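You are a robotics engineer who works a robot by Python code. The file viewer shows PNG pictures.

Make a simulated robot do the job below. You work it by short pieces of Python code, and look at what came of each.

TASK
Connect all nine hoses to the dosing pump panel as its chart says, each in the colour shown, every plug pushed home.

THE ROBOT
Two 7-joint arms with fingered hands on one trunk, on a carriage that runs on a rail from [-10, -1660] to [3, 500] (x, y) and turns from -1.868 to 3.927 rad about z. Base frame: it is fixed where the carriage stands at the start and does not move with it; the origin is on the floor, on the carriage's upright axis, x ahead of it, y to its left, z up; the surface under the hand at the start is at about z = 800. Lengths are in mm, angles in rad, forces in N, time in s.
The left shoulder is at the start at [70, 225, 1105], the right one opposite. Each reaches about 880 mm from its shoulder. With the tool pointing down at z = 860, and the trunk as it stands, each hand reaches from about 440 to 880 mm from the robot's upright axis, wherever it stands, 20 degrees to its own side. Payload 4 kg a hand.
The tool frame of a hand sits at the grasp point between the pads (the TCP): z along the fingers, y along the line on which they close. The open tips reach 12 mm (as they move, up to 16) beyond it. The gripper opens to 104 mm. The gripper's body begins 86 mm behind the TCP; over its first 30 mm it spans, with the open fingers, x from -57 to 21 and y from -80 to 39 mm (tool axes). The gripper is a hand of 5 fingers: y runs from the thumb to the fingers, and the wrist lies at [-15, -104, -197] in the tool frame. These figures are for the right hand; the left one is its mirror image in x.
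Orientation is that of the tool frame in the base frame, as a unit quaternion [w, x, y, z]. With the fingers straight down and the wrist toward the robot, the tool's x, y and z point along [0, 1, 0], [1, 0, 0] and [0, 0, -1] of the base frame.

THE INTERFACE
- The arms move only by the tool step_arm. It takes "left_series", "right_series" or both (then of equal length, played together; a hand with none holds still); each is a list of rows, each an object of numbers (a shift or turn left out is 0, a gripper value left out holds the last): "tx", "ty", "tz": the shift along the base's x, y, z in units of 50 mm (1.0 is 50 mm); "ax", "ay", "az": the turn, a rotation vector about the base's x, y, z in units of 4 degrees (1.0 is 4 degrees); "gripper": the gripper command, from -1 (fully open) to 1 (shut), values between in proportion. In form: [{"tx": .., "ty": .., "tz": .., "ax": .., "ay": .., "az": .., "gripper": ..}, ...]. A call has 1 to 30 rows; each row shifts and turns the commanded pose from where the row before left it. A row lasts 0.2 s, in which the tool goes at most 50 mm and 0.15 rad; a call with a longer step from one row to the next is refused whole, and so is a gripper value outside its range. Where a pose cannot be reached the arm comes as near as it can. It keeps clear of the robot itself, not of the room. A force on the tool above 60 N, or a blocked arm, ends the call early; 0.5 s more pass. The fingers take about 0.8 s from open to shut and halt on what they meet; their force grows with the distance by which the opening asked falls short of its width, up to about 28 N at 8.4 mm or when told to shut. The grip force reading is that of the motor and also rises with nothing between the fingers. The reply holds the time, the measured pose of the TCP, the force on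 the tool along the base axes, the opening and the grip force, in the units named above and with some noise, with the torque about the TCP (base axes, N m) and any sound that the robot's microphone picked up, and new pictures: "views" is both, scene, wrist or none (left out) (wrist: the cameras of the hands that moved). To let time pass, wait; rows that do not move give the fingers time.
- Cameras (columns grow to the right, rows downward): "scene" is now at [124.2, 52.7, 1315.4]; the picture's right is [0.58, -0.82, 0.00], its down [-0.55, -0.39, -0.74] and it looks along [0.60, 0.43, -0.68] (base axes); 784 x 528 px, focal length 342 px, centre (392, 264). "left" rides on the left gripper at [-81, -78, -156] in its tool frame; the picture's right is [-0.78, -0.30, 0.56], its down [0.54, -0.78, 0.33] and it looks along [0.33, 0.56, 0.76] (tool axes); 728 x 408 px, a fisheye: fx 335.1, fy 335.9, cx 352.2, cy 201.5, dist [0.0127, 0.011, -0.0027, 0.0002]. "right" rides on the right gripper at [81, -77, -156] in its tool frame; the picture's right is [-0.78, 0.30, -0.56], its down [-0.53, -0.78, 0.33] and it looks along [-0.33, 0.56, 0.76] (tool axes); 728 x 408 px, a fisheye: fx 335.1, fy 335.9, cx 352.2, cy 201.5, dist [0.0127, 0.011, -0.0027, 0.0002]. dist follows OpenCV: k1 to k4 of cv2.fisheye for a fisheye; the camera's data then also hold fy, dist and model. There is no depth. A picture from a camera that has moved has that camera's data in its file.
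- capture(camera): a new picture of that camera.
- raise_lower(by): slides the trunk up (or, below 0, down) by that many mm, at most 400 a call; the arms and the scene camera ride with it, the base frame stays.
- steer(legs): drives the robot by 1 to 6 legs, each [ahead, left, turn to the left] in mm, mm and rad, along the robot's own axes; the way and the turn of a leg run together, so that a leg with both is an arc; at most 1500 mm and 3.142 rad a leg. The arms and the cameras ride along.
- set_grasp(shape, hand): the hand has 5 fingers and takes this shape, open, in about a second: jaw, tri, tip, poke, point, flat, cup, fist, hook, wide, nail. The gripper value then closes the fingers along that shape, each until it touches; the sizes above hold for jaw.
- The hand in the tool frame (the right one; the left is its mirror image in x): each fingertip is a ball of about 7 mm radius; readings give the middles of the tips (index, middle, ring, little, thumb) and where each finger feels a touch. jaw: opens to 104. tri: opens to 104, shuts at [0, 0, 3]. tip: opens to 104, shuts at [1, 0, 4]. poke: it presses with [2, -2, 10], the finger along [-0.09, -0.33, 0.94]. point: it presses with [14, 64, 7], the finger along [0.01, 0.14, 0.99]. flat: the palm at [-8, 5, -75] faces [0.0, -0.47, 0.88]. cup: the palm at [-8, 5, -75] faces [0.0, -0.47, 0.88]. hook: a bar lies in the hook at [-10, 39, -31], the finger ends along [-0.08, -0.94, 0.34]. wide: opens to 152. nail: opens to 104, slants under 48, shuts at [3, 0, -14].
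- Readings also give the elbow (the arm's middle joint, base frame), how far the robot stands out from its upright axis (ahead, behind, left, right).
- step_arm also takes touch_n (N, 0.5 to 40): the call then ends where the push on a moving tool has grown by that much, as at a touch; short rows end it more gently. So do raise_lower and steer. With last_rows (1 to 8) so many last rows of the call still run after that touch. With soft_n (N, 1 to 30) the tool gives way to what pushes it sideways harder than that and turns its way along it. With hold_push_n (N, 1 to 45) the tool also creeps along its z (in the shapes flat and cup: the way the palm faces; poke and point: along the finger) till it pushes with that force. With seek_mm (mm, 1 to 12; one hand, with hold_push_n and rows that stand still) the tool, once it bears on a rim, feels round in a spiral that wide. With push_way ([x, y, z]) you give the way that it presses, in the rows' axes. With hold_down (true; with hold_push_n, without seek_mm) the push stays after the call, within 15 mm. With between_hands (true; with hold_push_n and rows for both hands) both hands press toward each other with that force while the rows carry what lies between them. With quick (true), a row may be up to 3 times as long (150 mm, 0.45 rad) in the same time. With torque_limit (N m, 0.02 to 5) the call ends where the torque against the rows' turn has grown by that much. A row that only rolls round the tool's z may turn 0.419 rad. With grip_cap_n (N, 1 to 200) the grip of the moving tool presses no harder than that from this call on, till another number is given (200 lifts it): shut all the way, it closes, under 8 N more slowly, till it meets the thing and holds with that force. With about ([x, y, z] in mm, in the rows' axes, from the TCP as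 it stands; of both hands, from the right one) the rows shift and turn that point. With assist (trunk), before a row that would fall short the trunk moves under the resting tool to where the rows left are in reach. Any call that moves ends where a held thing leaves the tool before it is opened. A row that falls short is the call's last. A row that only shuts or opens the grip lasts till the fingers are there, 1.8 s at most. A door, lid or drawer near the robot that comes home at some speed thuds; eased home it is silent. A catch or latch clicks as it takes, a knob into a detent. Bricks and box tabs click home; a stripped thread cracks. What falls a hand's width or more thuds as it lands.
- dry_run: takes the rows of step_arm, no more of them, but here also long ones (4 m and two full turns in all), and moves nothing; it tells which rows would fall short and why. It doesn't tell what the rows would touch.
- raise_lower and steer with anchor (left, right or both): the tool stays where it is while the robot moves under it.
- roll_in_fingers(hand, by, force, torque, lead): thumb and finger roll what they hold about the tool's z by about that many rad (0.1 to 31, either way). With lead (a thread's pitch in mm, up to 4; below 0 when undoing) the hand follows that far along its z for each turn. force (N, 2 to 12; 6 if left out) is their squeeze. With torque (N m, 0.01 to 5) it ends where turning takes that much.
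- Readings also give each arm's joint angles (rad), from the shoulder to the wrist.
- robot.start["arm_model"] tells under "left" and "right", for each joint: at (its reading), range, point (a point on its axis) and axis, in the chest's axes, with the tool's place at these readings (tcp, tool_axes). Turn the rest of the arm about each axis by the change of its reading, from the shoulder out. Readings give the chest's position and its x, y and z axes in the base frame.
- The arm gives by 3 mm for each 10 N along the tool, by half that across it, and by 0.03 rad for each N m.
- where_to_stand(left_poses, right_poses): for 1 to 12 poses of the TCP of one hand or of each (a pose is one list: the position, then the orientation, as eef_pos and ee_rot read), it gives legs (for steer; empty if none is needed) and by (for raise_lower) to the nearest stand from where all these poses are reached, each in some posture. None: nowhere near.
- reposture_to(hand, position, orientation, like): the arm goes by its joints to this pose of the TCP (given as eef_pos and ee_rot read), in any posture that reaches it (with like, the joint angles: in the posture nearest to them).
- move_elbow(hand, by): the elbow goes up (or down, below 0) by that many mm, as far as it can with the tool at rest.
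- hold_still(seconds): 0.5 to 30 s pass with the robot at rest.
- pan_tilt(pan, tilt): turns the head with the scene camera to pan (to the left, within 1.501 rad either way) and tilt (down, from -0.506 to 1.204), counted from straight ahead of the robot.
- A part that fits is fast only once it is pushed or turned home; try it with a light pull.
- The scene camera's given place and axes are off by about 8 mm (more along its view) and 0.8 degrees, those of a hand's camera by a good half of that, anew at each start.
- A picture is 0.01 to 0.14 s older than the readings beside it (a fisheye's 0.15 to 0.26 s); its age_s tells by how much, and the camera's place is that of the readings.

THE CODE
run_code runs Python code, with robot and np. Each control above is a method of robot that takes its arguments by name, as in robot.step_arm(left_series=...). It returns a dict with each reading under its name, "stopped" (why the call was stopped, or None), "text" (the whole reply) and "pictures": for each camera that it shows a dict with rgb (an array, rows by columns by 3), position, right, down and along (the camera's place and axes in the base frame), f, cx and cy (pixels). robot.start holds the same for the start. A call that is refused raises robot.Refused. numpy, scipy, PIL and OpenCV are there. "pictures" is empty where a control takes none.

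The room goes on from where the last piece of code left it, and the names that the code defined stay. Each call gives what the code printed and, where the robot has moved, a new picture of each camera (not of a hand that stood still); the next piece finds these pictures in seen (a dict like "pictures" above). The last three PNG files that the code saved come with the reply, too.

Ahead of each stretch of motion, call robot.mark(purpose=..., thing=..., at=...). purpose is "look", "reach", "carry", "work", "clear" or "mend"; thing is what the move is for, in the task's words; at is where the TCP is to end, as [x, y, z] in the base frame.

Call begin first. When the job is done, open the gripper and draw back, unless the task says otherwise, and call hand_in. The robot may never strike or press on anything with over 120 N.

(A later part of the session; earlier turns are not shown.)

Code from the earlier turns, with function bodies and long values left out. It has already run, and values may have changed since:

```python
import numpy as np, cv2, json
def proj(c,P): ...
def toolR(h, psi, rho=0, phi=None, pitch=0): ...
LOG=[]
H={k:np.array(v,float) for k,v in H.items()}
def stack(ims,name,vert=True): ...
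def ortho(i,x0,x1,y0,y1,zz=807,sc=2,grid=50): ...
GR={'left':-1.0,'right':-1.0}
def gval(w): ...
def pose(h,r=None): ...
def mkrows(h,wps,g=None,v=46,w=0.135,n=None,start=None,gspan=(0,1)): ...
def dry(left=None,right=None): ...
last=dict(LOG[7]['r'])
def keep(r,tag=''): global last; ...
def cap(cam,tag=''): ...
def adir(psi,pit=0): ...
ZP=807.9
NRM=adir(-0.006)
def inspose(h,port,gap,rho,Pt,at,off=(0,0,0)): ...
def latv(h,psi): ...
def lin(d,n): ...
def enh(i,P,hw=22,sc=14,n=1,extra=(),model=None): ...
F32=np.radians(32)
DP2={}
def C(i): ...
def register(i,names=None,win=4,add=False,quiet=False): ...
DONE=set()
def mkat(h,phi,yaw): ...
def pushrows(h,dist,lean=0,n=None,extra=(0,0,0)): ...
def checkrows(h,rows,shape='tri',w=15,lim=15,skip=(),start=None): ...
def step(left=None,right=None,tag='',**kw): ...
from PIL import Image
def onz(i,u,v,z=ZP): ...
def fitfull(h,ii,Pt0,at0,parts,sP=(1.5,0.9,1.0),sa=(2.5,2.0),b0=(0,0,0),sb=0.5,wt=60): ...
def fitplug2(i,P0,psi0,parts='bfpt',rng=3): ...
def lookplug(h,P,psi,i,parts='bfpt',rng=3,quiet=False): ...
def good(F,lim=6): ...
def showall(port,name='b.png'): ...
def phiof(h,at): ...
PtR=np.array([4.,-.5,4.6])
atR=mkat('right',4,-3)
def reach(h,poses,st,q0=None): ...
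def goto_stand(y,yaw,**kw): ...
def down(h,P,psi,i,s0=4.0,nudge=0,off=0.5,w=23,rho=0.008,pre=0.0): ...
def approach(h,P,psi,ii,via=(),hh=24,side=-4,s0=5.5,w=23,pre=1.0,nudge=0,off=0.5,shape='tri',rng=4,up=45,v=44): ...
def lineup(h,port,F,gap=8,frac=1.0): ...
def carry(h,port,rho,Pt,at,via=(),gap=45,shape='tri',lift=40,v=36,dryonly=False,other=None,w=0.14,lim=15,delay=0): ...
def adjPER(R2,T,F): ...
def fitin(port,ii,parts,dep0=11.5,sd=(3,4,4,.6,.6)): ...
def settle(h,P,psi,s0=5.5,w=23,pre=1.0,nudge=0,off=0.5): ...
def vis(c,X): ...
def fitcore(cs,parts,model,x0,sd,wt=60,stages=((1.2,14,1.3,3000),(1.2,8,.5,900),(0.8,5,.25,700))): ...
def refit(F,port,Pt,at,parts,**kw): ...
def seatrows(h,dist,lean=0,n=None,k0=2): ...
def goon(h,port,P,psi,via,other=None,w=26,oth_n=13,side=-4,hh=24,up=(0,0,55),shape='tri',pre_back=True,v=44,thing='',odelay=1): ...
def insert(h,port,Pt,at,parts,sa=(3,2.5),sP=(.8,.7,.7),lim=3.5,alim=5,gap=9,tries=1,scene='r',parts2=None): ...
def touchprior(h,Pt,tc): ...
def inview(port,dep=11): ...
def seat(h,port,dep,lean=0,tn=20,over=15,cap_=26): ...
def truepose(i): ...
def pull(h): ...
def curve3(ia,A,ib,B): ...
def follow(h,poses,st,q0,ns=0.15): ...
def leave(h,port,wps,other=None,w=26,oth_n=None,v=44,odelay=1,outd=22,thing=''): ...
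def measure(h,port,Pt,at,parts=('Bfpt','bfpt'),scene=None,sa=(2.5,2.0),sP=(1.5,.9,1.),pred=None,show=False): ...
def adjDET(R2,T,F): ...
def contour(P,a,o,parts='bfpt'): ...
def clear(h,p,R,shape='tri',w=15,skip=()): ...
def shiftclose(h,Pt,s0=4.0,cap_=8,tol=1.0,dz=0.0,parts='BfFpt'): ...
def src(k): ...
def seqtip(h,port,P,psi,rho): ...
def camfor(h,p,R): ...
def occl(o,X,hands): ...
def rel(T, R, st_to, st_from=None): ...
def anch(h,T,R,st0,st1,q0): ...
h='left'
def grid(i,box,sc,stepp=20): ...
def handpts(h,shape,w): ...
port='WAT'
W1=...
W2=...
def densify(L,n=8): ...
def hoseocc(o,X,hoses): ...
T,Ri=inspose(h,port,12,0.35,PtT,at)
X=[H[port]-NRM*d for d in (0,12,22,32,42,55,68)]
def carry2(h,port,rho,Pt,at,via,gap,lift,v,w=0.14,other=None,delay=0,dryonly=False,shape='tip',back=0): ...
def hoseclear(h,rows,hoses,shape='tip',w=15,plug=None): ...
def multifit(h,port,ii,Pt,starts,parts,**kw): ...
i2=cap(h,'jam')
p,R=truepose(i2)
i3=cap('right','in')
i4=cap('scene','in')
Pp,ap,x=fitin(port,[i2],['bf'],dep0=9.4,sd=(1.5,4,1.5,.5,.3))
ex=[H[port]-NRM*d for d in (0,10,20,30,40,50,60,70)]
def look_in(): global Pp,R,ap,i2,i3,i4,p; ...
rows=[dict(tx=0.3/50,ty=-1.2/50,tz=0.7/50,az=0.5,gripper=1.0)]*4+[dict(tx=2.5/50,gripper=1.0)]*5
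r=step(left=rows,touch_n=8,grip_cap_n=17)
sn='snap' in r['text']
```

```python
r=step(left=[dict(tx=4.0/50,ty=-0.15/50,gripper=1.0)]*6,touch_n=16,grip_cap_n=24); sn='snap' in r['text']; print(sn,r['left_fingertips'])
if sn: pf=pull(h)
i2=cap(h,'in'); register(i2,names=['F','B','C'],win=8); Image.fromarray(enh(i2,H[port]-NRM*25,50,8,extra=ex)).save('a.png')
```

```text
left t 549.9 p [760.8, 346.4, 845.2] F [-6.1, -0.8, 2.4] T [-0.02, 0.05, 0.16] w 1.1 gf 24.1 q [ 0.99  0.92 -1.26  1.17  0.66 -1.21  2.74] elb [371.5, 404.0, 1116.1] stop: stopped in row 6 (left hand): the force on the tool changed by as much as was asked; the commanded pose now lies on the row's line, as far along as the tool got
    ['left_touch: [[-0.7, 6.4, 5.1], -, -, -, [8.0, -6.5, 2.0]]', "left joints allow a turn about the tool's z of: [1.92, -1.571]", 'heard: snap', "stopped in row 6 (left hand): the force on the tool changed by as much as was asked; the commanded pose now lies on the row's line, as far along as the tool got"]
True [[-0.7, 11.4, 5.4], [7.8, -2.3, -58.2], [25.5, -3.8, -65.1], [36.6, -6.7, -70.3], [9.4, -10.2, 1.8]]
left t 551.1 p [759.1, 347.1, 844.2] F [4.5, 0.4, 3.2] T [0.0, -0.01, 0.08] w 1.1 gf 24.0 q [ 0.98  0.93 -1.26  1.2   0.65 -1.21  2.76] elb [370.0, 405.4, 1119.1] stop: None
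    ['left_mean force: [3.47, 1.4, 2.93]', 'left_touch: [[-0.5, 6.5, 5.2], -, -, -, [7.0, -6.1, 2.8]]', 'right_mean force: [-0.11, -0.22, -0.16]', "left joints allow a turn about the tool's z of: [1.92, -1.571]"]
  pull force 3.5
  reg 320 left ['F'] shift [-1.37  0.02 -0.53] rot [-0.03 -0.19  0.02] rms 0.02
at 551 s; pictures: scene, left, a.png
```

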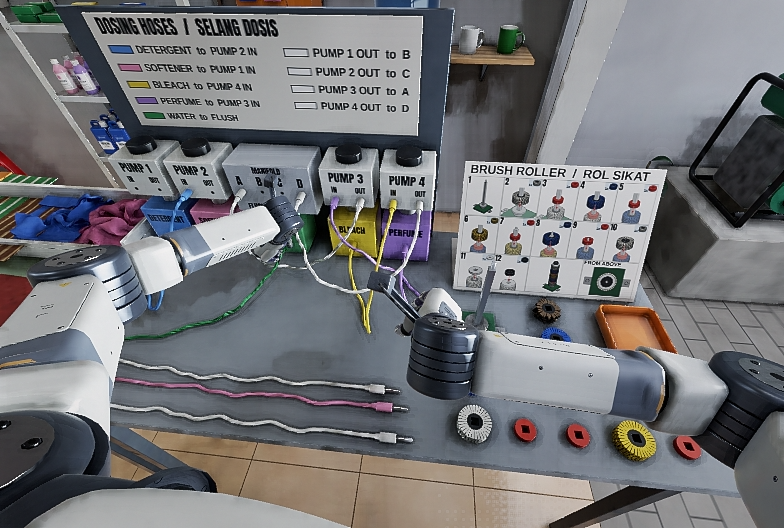

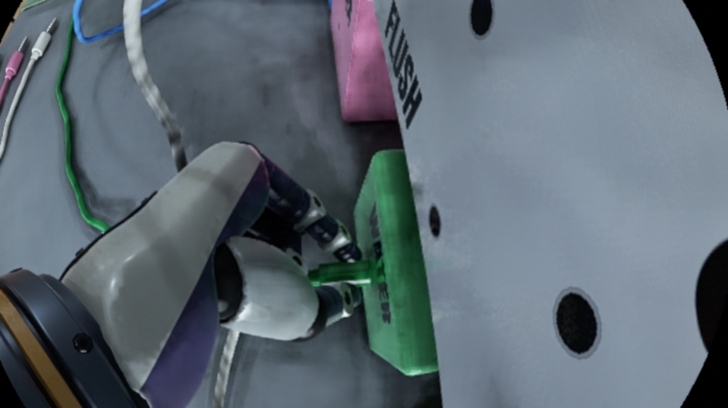

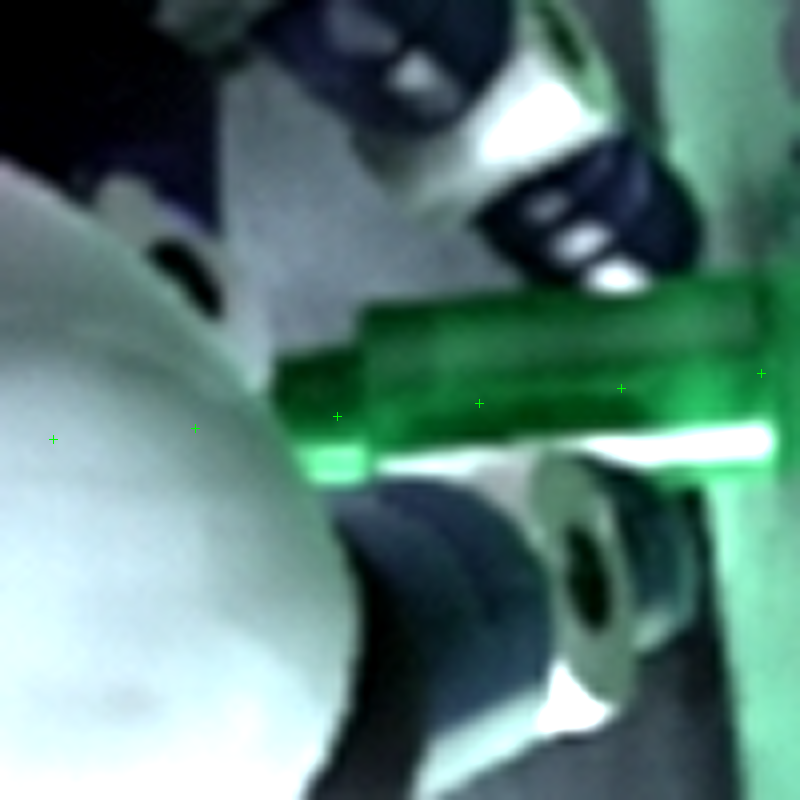

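```python
DONE.add('WAT'); p,R=pose(h); GR0=GR[h]; GR[h]=gval(25)
Lp=(np.array([540,290,1050.]),toolR(h,-1.1,0.1,F32))
wp=[(p+[-14,-3,14],R,10),(np.array([705,332,900.]),toolR(h,0,0.28,np.radians(32)),25),(np.array([625,326,950.]),toolR(h,-0.15,0.28,np.radians(32)),45),Lp]
rows=[dict(gripper=gval(25)),{}]+mkrows(h,wp,v=42); GR[h]=GR0
print(hoseclear(h,rows,[W1,W2],w=25)); rr=mkrows('right',[(np.array([455,-20,1030.]),pose('right')[1])],n=4); rr+=[{}]*(len(rows)-len(rr))
checkrows(h,rows,'tip',25,lim=12,skip=('WAT',),start=(p,R)); t=dry(left=rows,right=rr)['text']; print(t[:100])
if 'every row' in t:
    robot.mark(purpose="clear",thing="green hose plug in WATER",at=[540.,290.,1050.]); step(left=rows,right=rr)
    il=cap('left','far'); register(il,win=6); isc=cap('scene','far'); register(isc,win=3)
    stack([ortho(il,300,790,300,850,sc=1.6),ortho(isc,300,790,300,850,sc=1.6)],'a.png',False)
```

```text
[[ 33  33  22   5   5   4  15  37  55  71  88 105 123 136 143]
 [-14 -14  -2   5  26  27  36  40  47  56  67  78  87  95  99]]
  rows 15 ['n/a'] near: {'panel': (-1.0, 8, 0)}
every row is in reach
left fingertips at the last pose, as now bent (base frame): [[550.0, 290.0, 10
left t 555.4 p [538.5, 289.2, 1048.2] F [0.4, -0.9, 0.1] T [-0.01, 0.02, 0.0] w 25.4 gf 0.0 q [ 1.01  1.84 -1.16  2.25  1.11 -0.75  1.62] elb [149.0, 536.1, 1277.5] stop: None
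    ["left joints allow a turn about the tool's z of: [0.349, -1.92]", "right joints allow a turn about the tool's z of: [0.873, -5.76]"]
right t 555.4 p [455.0, -19.9, 1030.6] F [-0.4, 0.3, -0.6] T [0.01, -0.01, 0.02] w 25.0 gf 0.0 q [ 1.22  0.25 -1.43  2.18  0.47 -1.74  2.21] elb [303.9, -376.0, 1122.9] stop: None
    ["left joints allow a turn about the tool's z of: [0.349, -1.92]", "right joints allow a turn about the tool's z of: [0.873, -5.76]"]
  reg 321 left ['1I', '1O', '2O', 'B', 'C', 'F', 'SOF'] shift [-0.82  0.87 -0.01] rot [-0.96  0.33 -2.92] rms 0.18
  reg 322 scene ['2O', 'B', 'C', 'F'] shift [-0.02 -0.1   0.07] rot [ 0.07 -0.05  0.31] rms 0.09
at 555 s; pictures: scene, right, left, a.png
```

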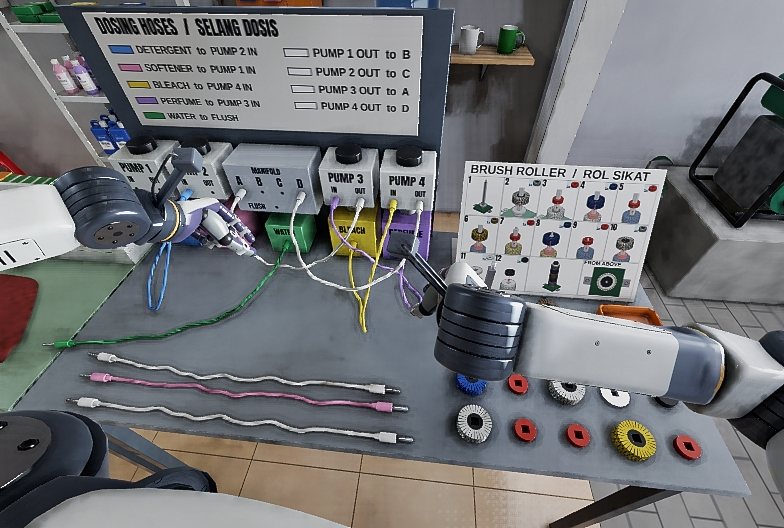

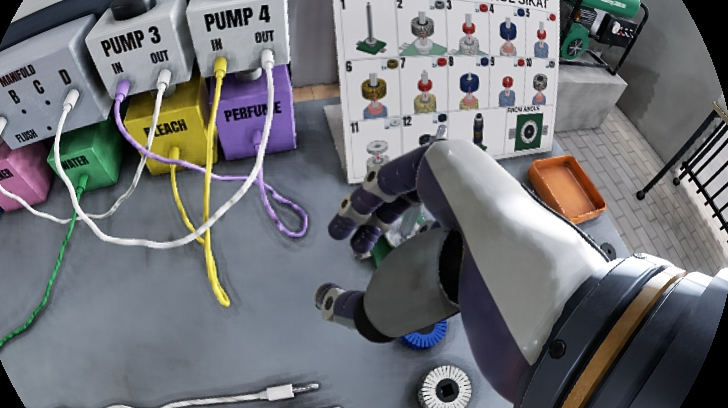

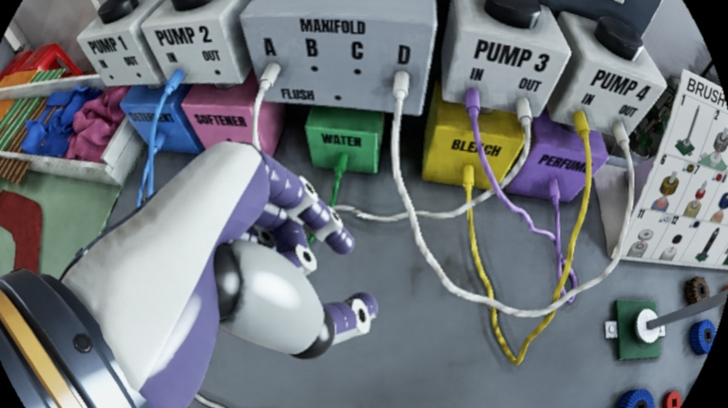

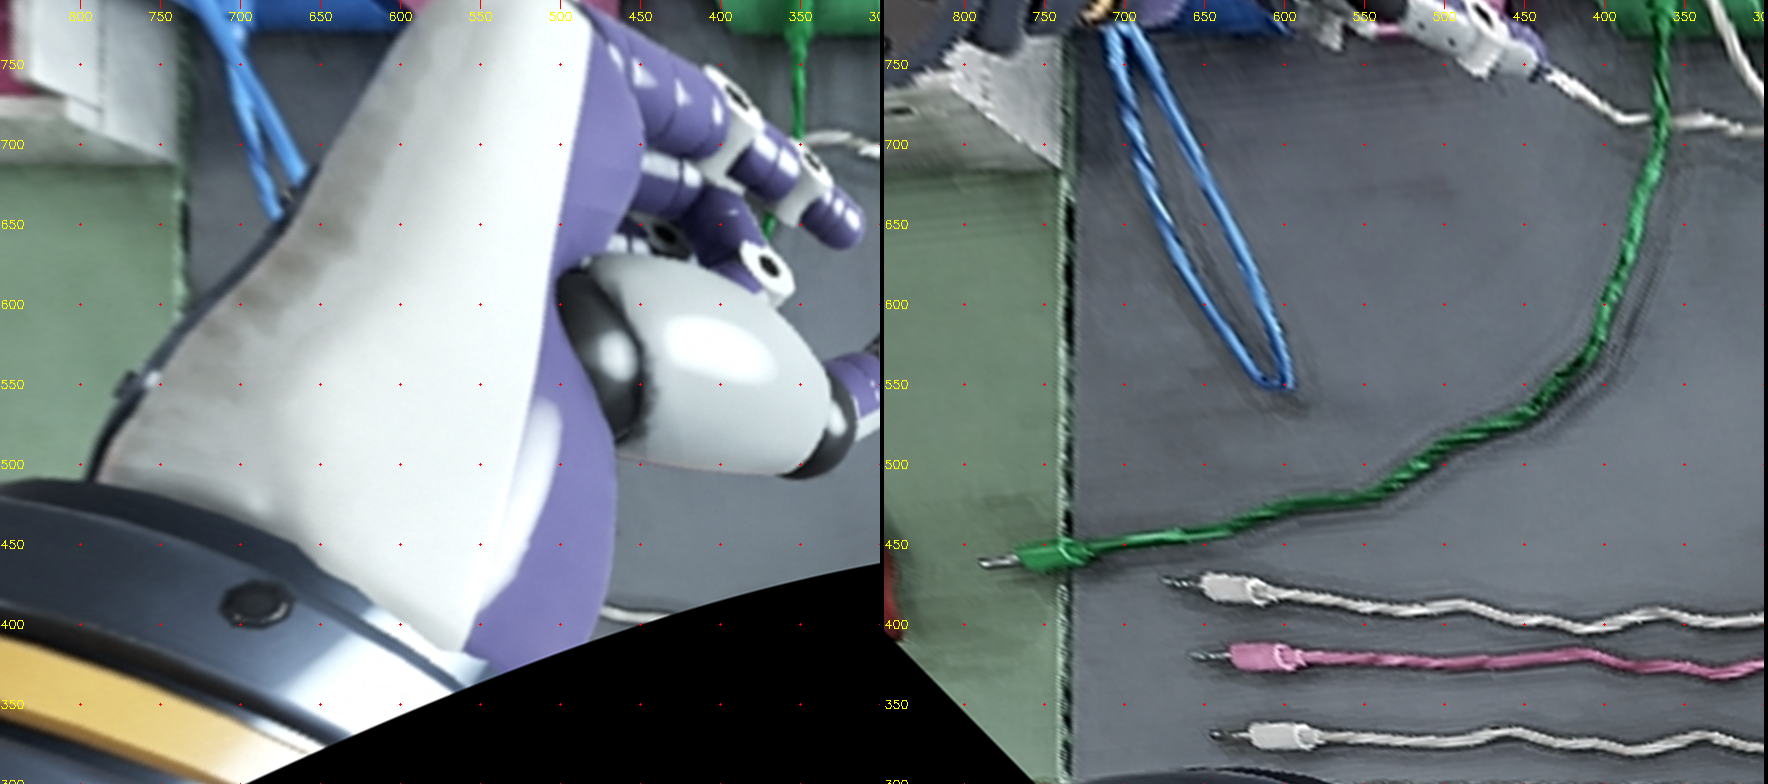

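```python
h='right'; PHI=np.radians(4)
Pg,psg,sc_=fitplug2(isc,np.array([443,748,ZP]),np.radians(97),'bfpt',3); print(Pg,np.degrees(psg),sc_)
Pk,psk,sc_=fitplug2(isc,np.array([379,617,ZP]),np.radians(90),'bfpt',3); print(Pk,np.degrees(psk),sc_)
for rho in (0.2,0.35,0.45,0.55):
    Th,Rh=inspose(h,'F',-30,rho,PtR,mkat(h,9,0)); print(rho,{k:v for k,v in clear(h,Th,Rh,'tri',13).items() if v[0]<25})
sqF=[(Pg+[0,-10,110],toolR(h,psg,0.1,np.radians(15))),(Pg+[0,-4,4],toolR(h,psg)),(np.array([450,640,870.]),toolR(h,1.2,0.2)),(np.array([540,400,965.]),toolR(h,0.25,0.4)),inspose(h,'F',45,0.4,PtR,atR),inspose(h,'F',-33,0.4,PtR,mkat(h,12,0))]
sqK=[(Pk+[0,-10,110],toolR(h,psk,0.1,np.radians(15))),(Pk+[0,-4,4],toolR(h,psk)),(np.array([450,660,900.]),toolR(h,1.0,0.3)),(np.array([580,690,985.]),toolR(h,0.2,0.75)),inspose(h,'1I',45,0.85,PtR,atR),inspose(h,'1I',-33,0.85,PtR,mkat(h,12,0))]
q0=[1.1,0.6,-1.4,1.9,0.7,-1.7,2.3]
for st in ((497,0.3),(497,0.45),(497,0.6),(420,0.3),(420,0.45),(420,0.6),(340,0.45),(340,0.6)):
    o=follow(h,sqF,(*st,1226),q0); o2=follow(h,sqK,(*st,1226),q0); print(st,o[0],o[1][0].round(2),o[1][3].round(2),'|',o2[0],o2[1][4].round(2))
```

```text
[444.15 745.66 807.9 ] 96.68876994798383 0.4027422103708656
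[379.73 612.79 807.9 ] 85.96935098452856 0.5109068249211308
0.2 {'panel': (2.0, 0), 'D': (13.0, 3)}
0.35 {'panel': (2.0, 0), 'D': (5.0, 3)}
0.45 {'panel': (2.0, 0), 'D': (2.0, 4)}
0.55 {'panel': (2.0, 0), 'D': (-6.0, 4)}
(497, 0.3) [0.44 0.1  0.08 0.24 0.34] [ 0.92  0.05 -1.52  1.55  0.27 -1.56  1.69] [ 1.44  0.86 -1.52  1.42  1.31 -1.69  2.51] | [0.14 0.   0.11 0.27 0.36] [ 1.43  0.04 -1.22  0.52  1.22 -1.36  2.47]
(497, 0.45) [0.38 0.06 0.05 0.24 0.31] [ 0.91  0.22 -1.48  1.67  0.27 -1.63  1.76] [ 1.33  1.11 -1.39  1.56  1.29 -1.72  2.54] | [ 0.08 -0.05  0.13  0.17  0.24] [ 1.38  0.37 -1.23  0.89  1.24 -1.4   2.65]
(497, 0.6) [0.32 0.03 0.03 0.28 0.3 ] [ 0.86  0.39 -1.42  1.8   0.26 -1.68  1.83] [ 1.06  1.35 -1.11  1.67  1.29 -1.72  2.54] | [ 0.03 -0.12  0.1   0.1   0.16] [ 1.33  0.65 -1.21  1.12  1.26 -1.42  2.75]
(420, 0.3) [0.22 0.15 0.08 0.25 0.34] [ 0.96 -0.18 -1.51  1.22  0.29 -1.48  1.65] [ 1.49  0.69 -1.59  1.34  1.37 -1.68  2.61] | [ 0.17  0.09  0.2   0.3  -0.12] [ 1.5  -0.28 -1.16  0.05  1.17 -1.27  2.34]
(420, 0.45) [0.4  0.1  0.06 0.2  0.31] [ 0.97  0.   -1.49  1.38  0.32 -1.55  1.75] [ 1.44  0.94 -1.52  1.5   1.35 -1.71  2.67] | [0.12 0.05 0.17 0.2  0.3 ] [ 1.43  0.05 -1.17  0.43  1.17 -1.35  2.52]
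(420, 0.6) [0.39 0.07 0.05 0.17 0.29] [ 0.96  0.18 -1.46  1.52  0.33 -1.62  1.83] [ 1.32  1.19 -1.38  1.64  1.33 -1.73  2.69] | [0.06 0.   0.1  0.1  0.18] [ 1.37  0.4  -1.18  0.84  1.19 -1.41  2.71]
(340, 0.45) [0.14 0.18 0.08 0.1  0.27] [ 1.01 -0.26 -1.47  0.96  0.33 -1.42  1.67] [ 1.5   0.74 -1.6   1.39  1.4  -1.7   2.75] | [ 0.19  0.14  0.24 -0.01 -0.17] [ 1.49 -0.23 -1.16  0.04  1.14 -1.26  2.43]
(340, 0.6) [0.35 0.13 0.03 0.06 0.22] [ 1.01 -0.05 -1.46  1.16  0.35 -1.51  1.77] [ 1.44  0.99 -1.53  1.54  1.38 -1.72  2.8 ] | [ 0.14  0.11  0.16  0.17 -0.02] [ 1.46  0.02 -1.08  0.24  1.08 -1.32  2.51]
at 555 s; pictures: none, as the robot has not moved
```

```python
Pw3=np.array([423,631,ZP]); Pw4=np.array([329,602,ZP])
def sqpick(P,psi,port,rho,y1): return [(P+[0,-10,70],toolR(h,psi,0.1,np.radians(12))),(P+[0,-4,4],toolR(h,psi)),(P+[15,-10,60],toolR(h,psi-.25,0.15)),(np.array([570,y1,985.]),toolR(h,0.25,rho*.85)),inspose(h,port,45,rho,PtR,atR),inspose(h,port,-33,rho,PtR,mkat(h,12,0))]
for z in (1226,1275,1320):
  for st in ((497,0.15),(497,0.3),(497,0.45),(450,0.3),(420,0.45)):
    print(z,st,*[follow(h,s_,(*st,z),q0)[0] for s_ in (sqpick(Pg,psg,'F',.35,380),sqpick(Pk,psk,'1I',.85,680),sqpick(Pw4,psk,'1O',.8,620))])
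```

```text
1226 (497, 0.15) [0.29 0.25 0.09 0.2  0.34] [ 0.19 -0.07 -0.08  0.3  -0.11] [ 0.07  0.   -0.23 -0.16  0.18]
1226 (497, 0.3) [0.43 0.25 0.06 0.17 0.31] [ 0.13 -0.09 -0.21 -0.15  0.32] [ 0.01  0.02 -0.33 -0.27  0.04]
1226 (497, 0.45) [0.37 0.19 0.04 0.15 0.28] [ 0.07 -0.03 -0.31 -0.24  0.05] [-0.03  0.03 -0.41 -0.35  0.  ]
1226 (450, 0.3) [0.31 0.29 0.06 0.17 0.31] [ 0.13 -0.09 -0.03  0.32 -0.04] [ 0.01  0.   -0.24 -0.17  0.2 ]
1226 (420, 0.45) [0.4  0.28 0.04 0.15 0.29] [ 0.09 -0.07  0.03  0.22  0.3 ] [-0.03 -0.1  -0.28 -0.21  0.06]
1275 (497, 0.15) [0.27 0.22 0.02 0.12 0.35] [ 0.29  0.12  0.    0.24 -0.19] [ 0.26  0.15 -0.11  0.04 -0.01]
1275 (497, 0.3) [0.42 0.3  0.   0.12 0.33] [ 0.25  0.11 -0.09  0.08  0.39] [ 0.25  0.14 -0.14 -0.1   0.19]
1275 (497, 0.45) [ 0.44  0.23 -0.03  0.14  0.32] [ 0.22  0.1  -0.11 -0.08  0.18] [ 0.24  0.13 -0.2  -0.15  0.04]
1275 (450, 0.3) [0.28 0.25 0.   0.12 0.33] [ 0.23  0.09 -0.02  0.19 -0.08] [ 0.21  0.12 -0.12 -0.05  0.38]
1275 (420, 0.45) [0.36 0.33 0.   0.13 0.32] [ 0.18  0.06 -0.07  0.09  0.3 ] [ 0.17  0.09 -0.1  -0.08  0.19]
1320 (497, 0.15) [0.23 0.2  0.   0.07 0.35] [ 0.43  0.25  0.12  0.21 -0.21] [ 0.43  0.26  0.03  0.16 -0.04]
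1320 (497, 0.3) [ 0.38  0.35 -0.02  0.08  0.33] [0.4  0.23 0.04 0.17 0.22] [ 0.41  0.24 -0.05  0.05  0.43]
1320 (497, 0.45) [ 0.52  0.33 -0.06  0.1   0.33] [ 0.38  0.22 -0.03  0.06  0.42] [ 0.35  0.23 -0.14 -0.09  0.27]
1320 (450, 0.3) [ 0.24  0.22 -0.01  0.08  0.33] [ 0.38  0.21  0.1   0.27 -0.11] [0.38 0.22 0.01 0.11 0.3 ]
1320 (420, 0.45) [ 0.31  0.3  -0.02  0.09  0.32] [ 0.34  0.18  0.06  0.19 -0.01] [ 0.34  0.18 -0.03  0.05  0.4 ]
at 555 s; pictures: none, as the robot has not moved
```

```python
def sqpick(P,psi,port,rho,y1,z1=975,x1=575): return [(P+[0,-10,70],toolR(h,psi,0.1,np.radians(12))),(P+[0,-4,4],toolR(h,psi)),(P+[25,-10,60],toolR(h,psi-.15,0.15,pitch=0.12)),(np.array([x1,y1,z1]),toolR(h,0.5,rho*.85,pitch=0.2)),inspose(h,port,45,rho,PtR,atR),inspose(h,port,-33,rho,PtR,mkat(h,12,0))]
for z in (1226,1260,1290):
  for st in ((497,0.3),(470,0.35)):
    print(z,st,*[follow(h,s_,(*st,z),q0)[0] for s_ in (sqpick(Pg,psg,'F',.33,370,950,550),sqpick(Pk,psk,'1I',.85,680),sqpick(Pw4,psk,'1O',.8,620))])
```

```text
1226 (497, 0.3) [0.43 0.39 0.17 0.19 0.23] [0.13 0.06 0.03 0.28 0.38] [ 0.01  0.11 -0.11  0.04  0.37]
1226 (470, 0.35) [0.43 0.39 0.14 0.18 0.22] [0.11 0.05 0.03 0.29 0.36] [-0.02  0.09 -0.11  0.02  0.34]
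1260 (497, 0.3) [0.43 0.43 0.16 0.16 0.22] [0.2  0.2  0.09 0.24 0.4 ] [0.18 0.22 0.01 0.1  0.38]
1260 (470, 0.35) [0.41 0.41 0.13 0.14 0.21] [0.17 0.18 0.09 0.23 0.4 ] [0.15 0.2  0.01 0.09 0.36]
1290 (497, 0.3) [0.41 0.41 0.18 0.13 0.2 ] [0.3  0.29 0.17 0.29 0.37] [0.31 0.3  0.1  0.17 0.41]
1290 (470, 0.35) [0.38 0.39 0.14 0.11 0.18] [0.27 0.28 0.17 0.28 0.33] [0.29 0.28 0.1  0.16 0.39]
at 555 s; pictures: none, as the robot has not moved
```

```python
THING='green hose plug to FLUSH'; port='F'
robot.mark(purpose="reach",thing="free plug of the green hose",at=[444.,742.,812.])
keep(robot.raise_lower(by=58)); goto_stand(490,0.3); keep(robot.pan_tilt(pan=-0.3,tilt=0.85),'pt')
isc=len(LOG)-1; register(isc,win=4); ir=cap('right','far'); register(ir,win=7); il=cap('left','far'); register(il,win=6)
print(pose('right')[0],pose('left')[0],last['right_joint angles'])
def fit3(ii,P0,psi0,parts='bfpt'):
    x,s=fitcore([C(i) for i in ii],[parts]*len(ii),lambda x,j:(np.array(x[:3]),adir(np.radians(x[3]),np.radians(x[4]))),np.r_[P0,np.degrees(psi0),0],np.array([3,3,2.5,5,3.]),wt=100); print(x,s); return x
x=fit3([isc,ir,il],Pg,psg); Pq=x[:3]; aq=adir(*np.radians(x[3:]))
stack([enh(i,Pq+aq*8,30,8,model=(Pq,aq)) for i in (isc,ir,il)],'a.png',False)
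```

```text
stand [2.1, 484.0, 0.295] [3.3, 486.1, 1292.7] None
  reg 324 scene ['1I', '1O', '2O', 'B', 'C', 'F', 'SOF'] shift [-0.01 -0.09  0.02] rot [0.13 0.14 0.13] rms 0.11
  reg 325 right ['1I', '1O', '2O', 'B', 'C', 'F'] shift [-0.54 -0.01 -1.17] rot [-1.02 -0.19 -0.31] rms 0.08
  reg 326 left ['1I', 'SOF'] shift [-0.39  0.13 -0.82] rot [-0.32 -0.72  0.48] rms 0.05
[ 401.6  706.4 1088.8] [ 314.  1013.9 1106.5] [1.22, 0.246, -1.433, 2.176, 0.471, -1.733, 2.215]
[443.87 744.26 806.16  96.05  -3.39] [0.6  0.33 0.34]
at 561 s; pictures: scene, right, left, a.png
```

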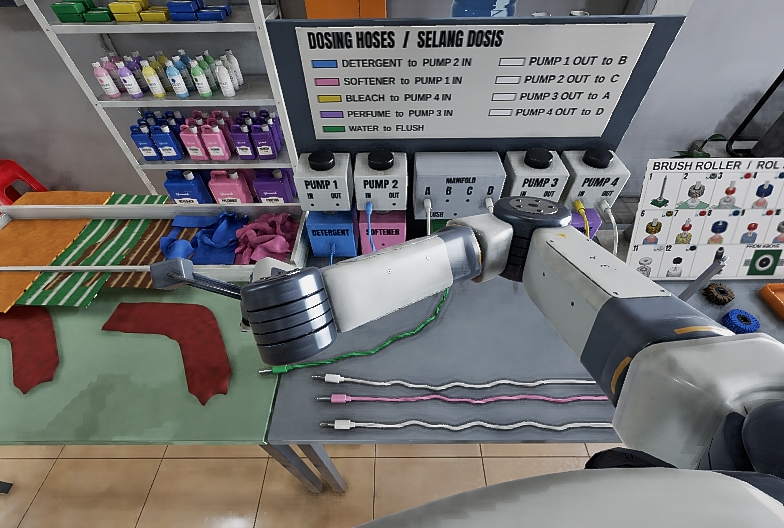

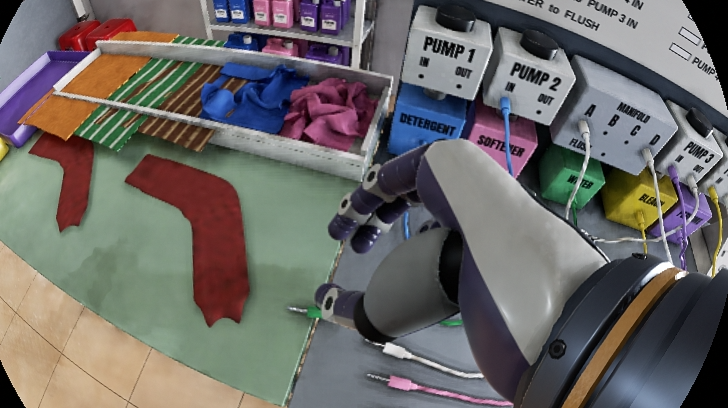

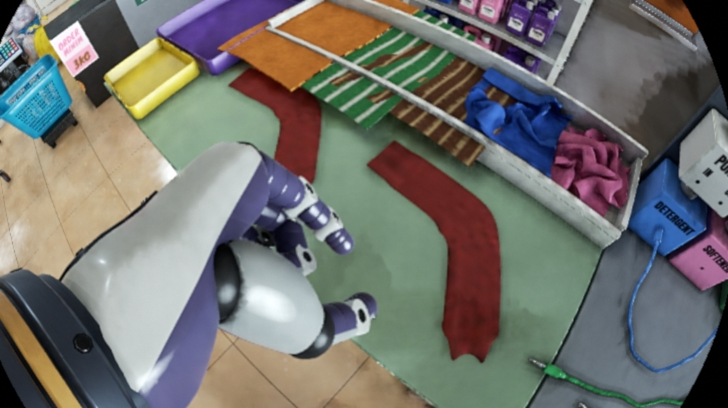

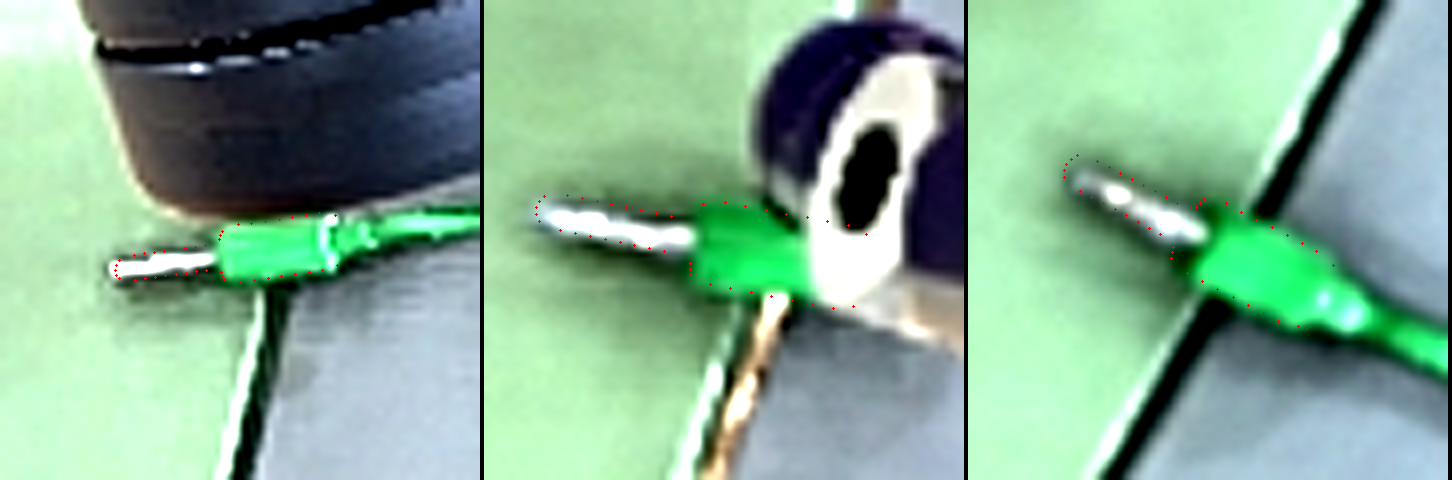

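```python
P,psi=np.array([443.9,744.0,ZP]),np.radians(96); Rg=toolR(h,psi); T=np.array([P[0],P[1],ZP+4+24])-adir(psi)*4-4*latv(h,psi)
rows=mkrows(h,[(T+[0,-8,70],toolR(h,psi,0.05,np.radians(10)),60),(T,Rg)],g=gval(24),gspan=(0,0.6),v=44)
if checkrows(h,rows,'tri',30,lim=20):
    step(right=rows); ip=cap(h,'pre'); register(ip,win=6); il=cap('left','pre'); register(il,win=6); isc=cap('scene','pre'); register(isc,win=3)
    x=fit3([ip,il],P,psi); Pq=x[:3]; aq=adir(*np.radians(x[3:])); P,psi=lookplug(h,P,psi,ip)
    stack([enh(ip,Pq+aq*8,55,5,model=(P,adir(psi))),enh(il,Pq+aq*8,30,9,model=(P,adir(psi))),enh(isc,Pq+aq*8,30,9,model=(P,adir(psi)))],'a.png',False)
```

```text
rows 8 ['every row is in reach'] near: {}
right t 563.5 p [441.4, 739.5, 835.8] F [0.2, -0.4, -0.2] T [0.06, -0.01, 0.02] w 23.5 gf 0.1 q [ 1.05 -0.01 -1.78  1.43  0.41 -1.42  1.91] elb [409.0, 398.8, 1121.1] stop: None
    ["right joints allow a turn about the tool's z of: [0.873, -1.571]"]
  reg 327 right ['1O', '2O', 'C', 'F', 'SOF'] shift [-0.17  0.5  -1.64] rot [-1.09 -0.59 -0.72] rms 0.11
  reg 328 left ['1I', 'SOF'] shift [-0.37  0.32 -0.95] rot [-0.3  -0.95  0.43] rms 0.06
  reg 329 scene ['1I', '1O', '2O', 'B', 'C', 'F', 'SOF'] shift [ 0.01 -0.21 -0.07] rot [-0.11  0.23  0.33] rms 0.07
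[443.08 744.84 807.93  99.42   4.83] [0.38 0.41]
  plug [442.62 745.12 807.9 ] psi 102.2 sc 0.36 in tool [ 3.33  2.84 25.4 ] bias [-1.02  0.22 -2.8 ]
at 563 s; pictures: scene, right, a.png
```

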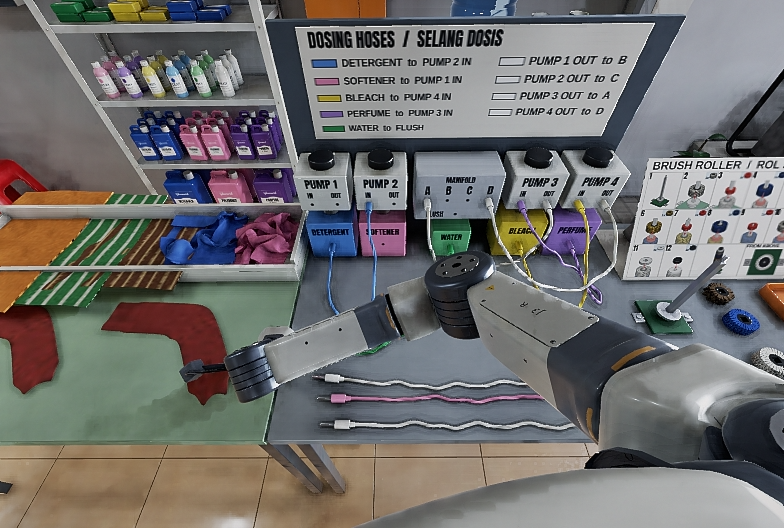

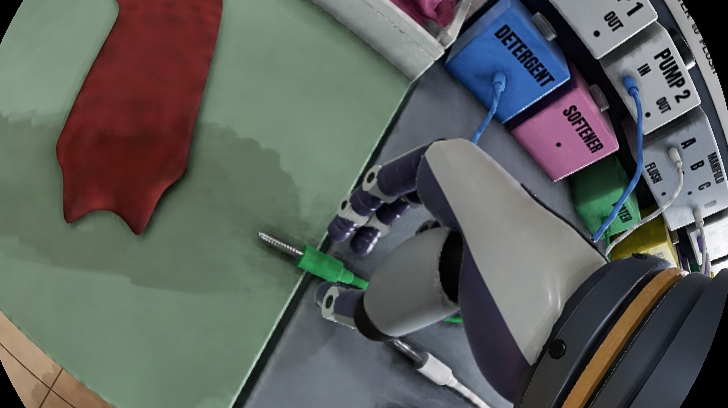

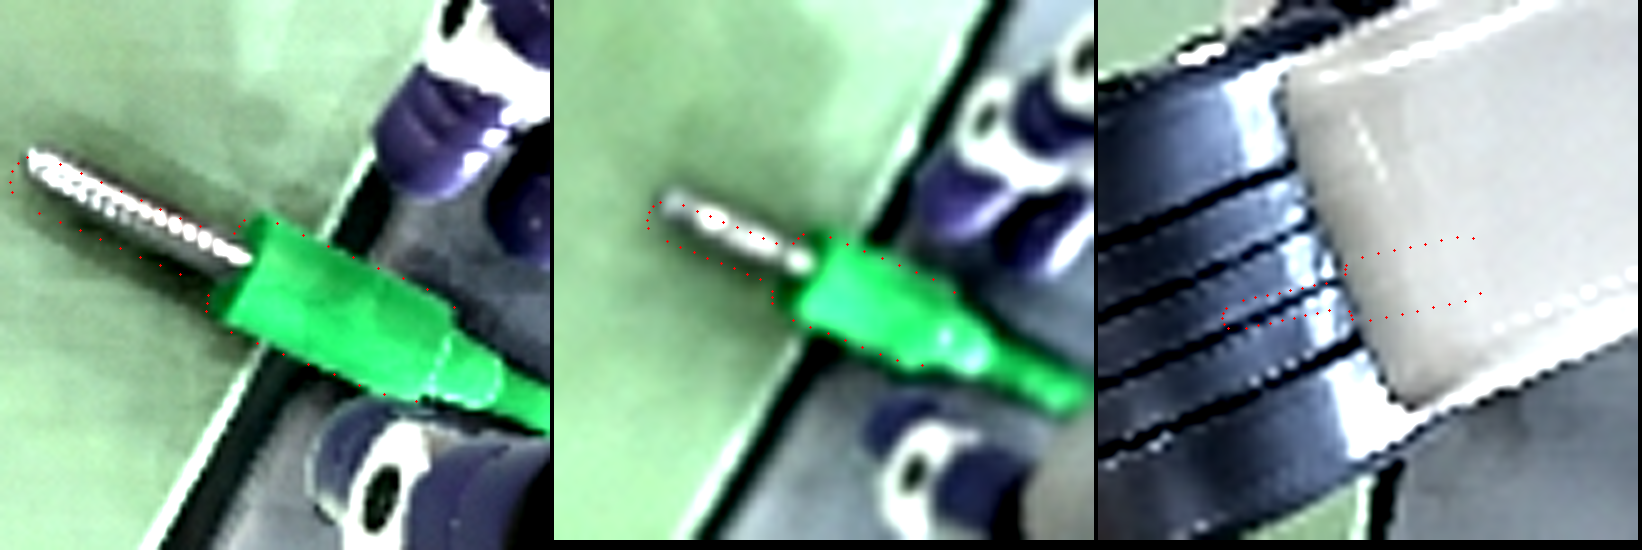

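```python
DP2[ip]=DP2[ip]*0.6
def lookbody(h,P,psi,i,parts='bfF',sd=(2,2,1.5)):
    x,s=fitcore([C(i)],[parts],lambda x,j:(np.array([x[0],x[1],ZP]),adir(np.radians(x[2]))),np.array([P[0],P[1],np.degrees(psi)]),np.array(sd,float),wt=60); P=np.array([x[0],x[1],ZP]); p,R=truepose(i); print('  body',x,s,'in tool',R.T@(P-p)); return P,np.radians(x[2])
P,psi=lookbody(h,np.array([443.5,744,ZP]),np.radians(96.5),ip); im0=enh(ip,P+adir(psi)*8,55,5,model=(P,adir(psi)))
i0=down(h,P,psi,ip,s0=4.2,pre=1.0,off=0.3,w=23); DP2[i0]=DP2[ip]; P,psi=lookbody(h,P,psi,i0,'BfF',(1.5,1.5,1.5)); p,R=truepose(i0); Pt=R.T@(P-p); print('s',Pt@mkat(h,4,0))
stack([im0,enh(i0,P+adir(psi)*8,55,5,model=(P,adir(psi)))],'a.png',False)
via=[(np.array([455,660,865.]),toolR(h,1.35,0.15,pitch=0.1),45),(np.array([490,470,930.]),toolR(h,0.7,0.3,pitch=0.2),60),(np.array([585,352,955.]),toolR(h,0.12,0.3,pitch=0.12),45)]
sideL=(np.array([480,640,1030.]),toolR('left',-1.05,0,phi=F32))
carry(h,port,0.3,PtR,mkat(h,2,-2),via=via,lift=25,gap=42,other=[sideL],delay=7,dryonly=True,v=42)
T,Ri=inspose(h,port,10,0.3,PtR,atR); X=[H[port]-NRM*d for d in (0,10,20,30,40,53,66)]
BL=np.array([(728,555,986),(690,557,980),(640,560,955),(590,570,905),(550,590,840),(570,630,815),(640,655,830),(730,660,850)],float)
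for Ts,hd in (((480,640,1030),-1.05),((500,680,1030),-1.05),((500,680,990),-1.05),((520,700,1060),-1.1),((480,640,980),-1.05)):
    Rs=toolR('left',hd,0,phi=F32); c_=camfor('left',np.array(Ts,float),Rs)
    print(Ts,c_['position'].round(),proj(c_,H[port]).round(),round(np.linalg.norm(c_['position']-H[port])),occl(c_['position'],X,[(h,T,Ri,'tri',15),('left',np.array(Ts,float),Rs,'tip',26)]),hoseocc(c_['position'],X,[W1,W2,BL]))
```

```text
body [443.46 744.1   97.84] [0.42] in tool [ 2.38  3.42 26.02]
right t 564.5 p [444.6, 738.8, 817.3] F [0.2, 0.7, -0.4] T [-0.01, 0.03, 0.0] w 22.7 gf 0.1 q [ 1.03 -0.02 -1.79  1.37  0.4  -1.36  1.87] elb [406.2, 395.9, 1114.2] stop: None
    ["right joints allow a turn about the tool's z of: [0.873, -1.571]"]
right t 566.3 p [444.8, 741.6, 812.0] F [-0.2, 0.4, 1.4] T [-0.01, -0.02, 0.03] w 22.7 gf 0.2 q [ 1.02 -0.02 -1.79  1.36  0.39 -1.35  1.87] elb [402.0, 398.3, 1109.6] stop: stopped in row 7 (right hand): the force on the tool changed by as much as was asked; the commanded pose now lies on the row's line, as far along as the tool got
    ['right_touch: [-, [-12.3, 16.3, 11.9], -, -, -]', "right joints allow a turn about the tool's z of: [0.698, -1.571]", "stopped in row 7 (right hand): the force on the tool changed by as much as was asked; the commanded pose now lies on the row's line, as far along as the tool got"]
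  body [441.71 745.5   97.83] [0.3] in tool [ 3.88 -2.66  2.56]
s 4.049886959557578
  at home: {'panel': (-3.0, 13), 'D': (8.0, 3)}
['every row is in reach']
Traceback (most recent call last):
  File "code215", line 9, in <module>
    carry(h,port,0.3,PtR,mkat(h,2,-2),via=via,lift=25,gap=42,other=[sideL],delay=7,dryonly=True,v=42)
    ~~~~~^^^^^^^^^^^^^^^^^^^^^^^^^^^^^^^^^^^^^^^^^^^^^^^^^^^^^^^^^^^^^^^^^^^^^^^^^^^^^^^^^^^^^^^^^^^^
  File "code103", line 16, in carry
    if other is not None: a[OTH[h]]=[{}]*delay+mkrows(OTH[h],other,n=len(rows)-delay); assert len(a[OTH[h]])==len(a[h]),(len(a[OTH[h]]),len(rows))
                                                                                              ^^^^^^^^^^^^^^^^^^^^^^^^^
AssertionError: (18, 17)
at 566 s; pictures: scene, right, a.png
```

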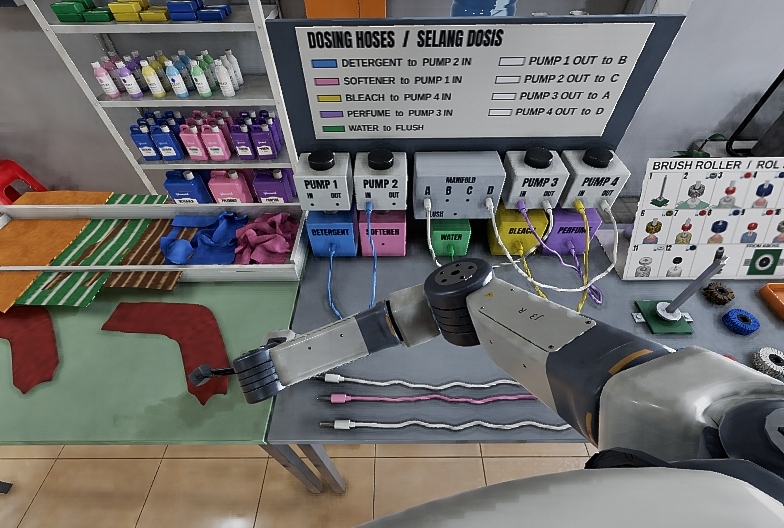

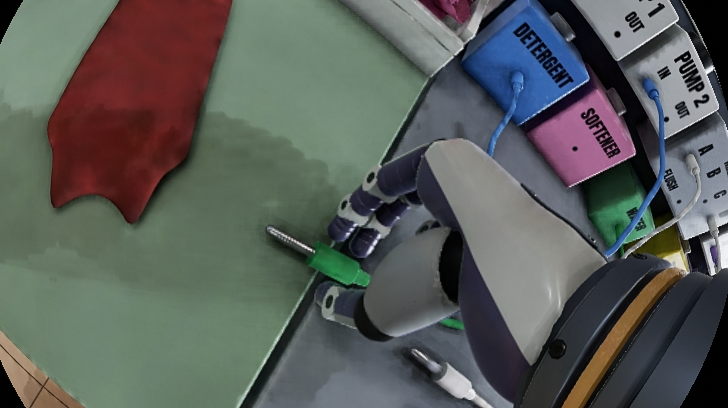

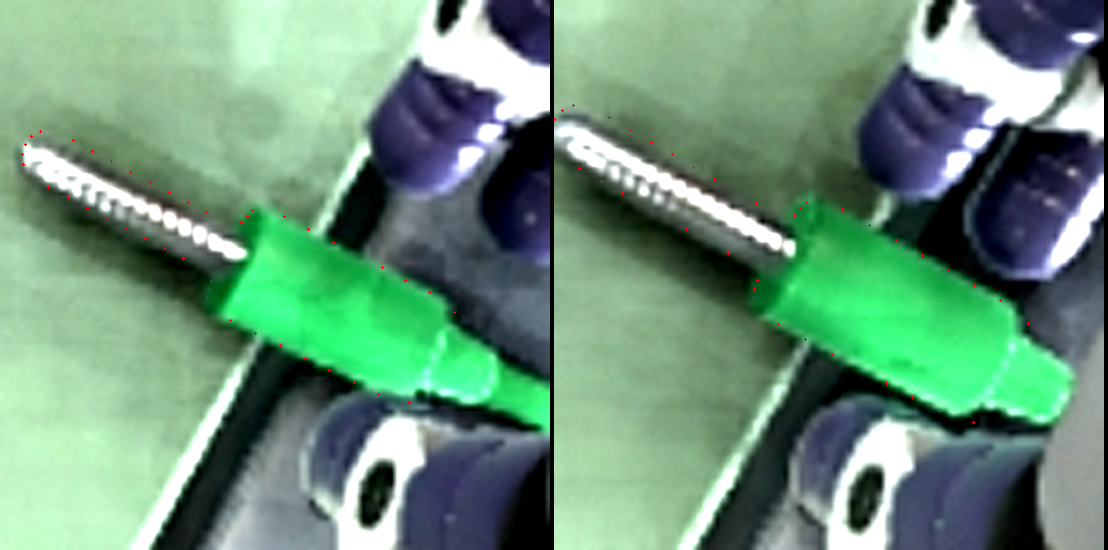

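```python
T,Ri=inspose(h,port,10,0.3,PtR,atR); X=[H[port]-NRM*d for d in (0,10,20,30,40,53,66)]
BL=np.array([(728,555,986),(690,557,980),(640,560,955),(590,570,905),(550,590,840),(570,630,815),(640,655,830),(730,660,850)],float)
for Ts,hd in (((480,640,1030),-1.05),((500,680,1030),-1.05),((500,680,990),-1.05),((520,700,1060),-1.1),((480,640,980),-1.05),((540,690,1010),-1.1),((540,690,1060),-1.1)):
    Rs=toolR('left',hd,0,phi=F32); c_=camfor('left',np.array(Ts,float),Rs)
    print(Ts,c_['position'].round(),proj(c_,H[port]).round(),round(np.linalg.norm(c_['position']-H[port])),occl(c_['position'],X,[(h,T,Ri,'tri',15),('left',np.array(Ts,float),Rs,'tip',26)]),hoseocc(c_['position'],X,[W1,W2,BL,np.array([H['A'],H['A']-NRM*42])]))
print('scene',occl(C(isc)['position'],X,[(h,T,Ri,'tri',15)]))
sideL=(np.array([520,700,1060.]),toolR('left',-1.1,0,phi=F32))
carry(h,port,0.3,PtR,mkat(h,2,-2),via=via,lift=25,gap=42,other=[sideL],delay=6,dryonly=True,v=42)
p,R=pose(h); T,Ri=inspose(h,port,42,0.3,PtR,atR); rows=mkrows(h,[(p+[0,0,25],R,21)]+via+[(T,Ri),(T+NRM*75,Ri)],v=42); print(hoseclear(h,rows,[W1,W2,BL],'tri',plug=(PtR,atR)))
```

```text
(480, 640, 1030) [ 411.  613. 1200.] [611. 120.] 512 [12, 7, 4, 3, -1, 0, 7] [16, 16, 17, 18, 20, 21, 24]
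(500, 680, 1030) [ 431.  653. 1200.] [638. 136.] 521 [18, 12, 7, 5, -1, -1, 7] [10, 10, 11, 12, 14, 16, 18]
(500, 680, 990) [ 431.  653. 1160.] [652. 114.] 503 [18, 13, 9, 5, -2, -2, 7] [4, 4, 5, 7, 9, 12, 14]
(520, 700, 1060) [ 450.  677. 1230.] [632. 153.] 538 [21, 15, 9, 5, 1, -2, 7] [11, 11, 12, 12, 13, 16, 18]
(480, 640, 980) [ 411.  613. 1150.] [628.  92.] 490 [13, 9, 6, 3, -3, 0, 7] [8, 9, 11, 12, 14, 16, 19]
(540, 690, 1010) [ 470.  667. 1180.] [650. 137.] 496 [22, 16, 11, 7, 0, -3, 7] [5, 5, 6, 6, 8, 11, 13]
(540, 690, 1060) [ 470.  667. 1230.] [631. 163.] 520 [22, 15, 9, 5, 1, -2, 7] [12, 12, 13, 13, 14, 16, 19]
scene [3, 1, -2, 1, 5, 4, 7]
  at home: {'panel': (-3.0, 13), 'D': (8.0, 3)}
['every row is in reach']
  rows 17 ['every row is in reach'] near: {}
['every row is in reach']
[[339 322 295 265 234 202 174 146 117  89  68  53  24  20  21  32  39  43  48]
 [461 441 413 382 346 309 272 236 203 173 146 116  83  51  30  17  12  12  16]
 [116 111  95  81  65  60  68  71  80  95 115 137 162 181 182 178 176 177 178]]
at 566 s; pictures: scene
```

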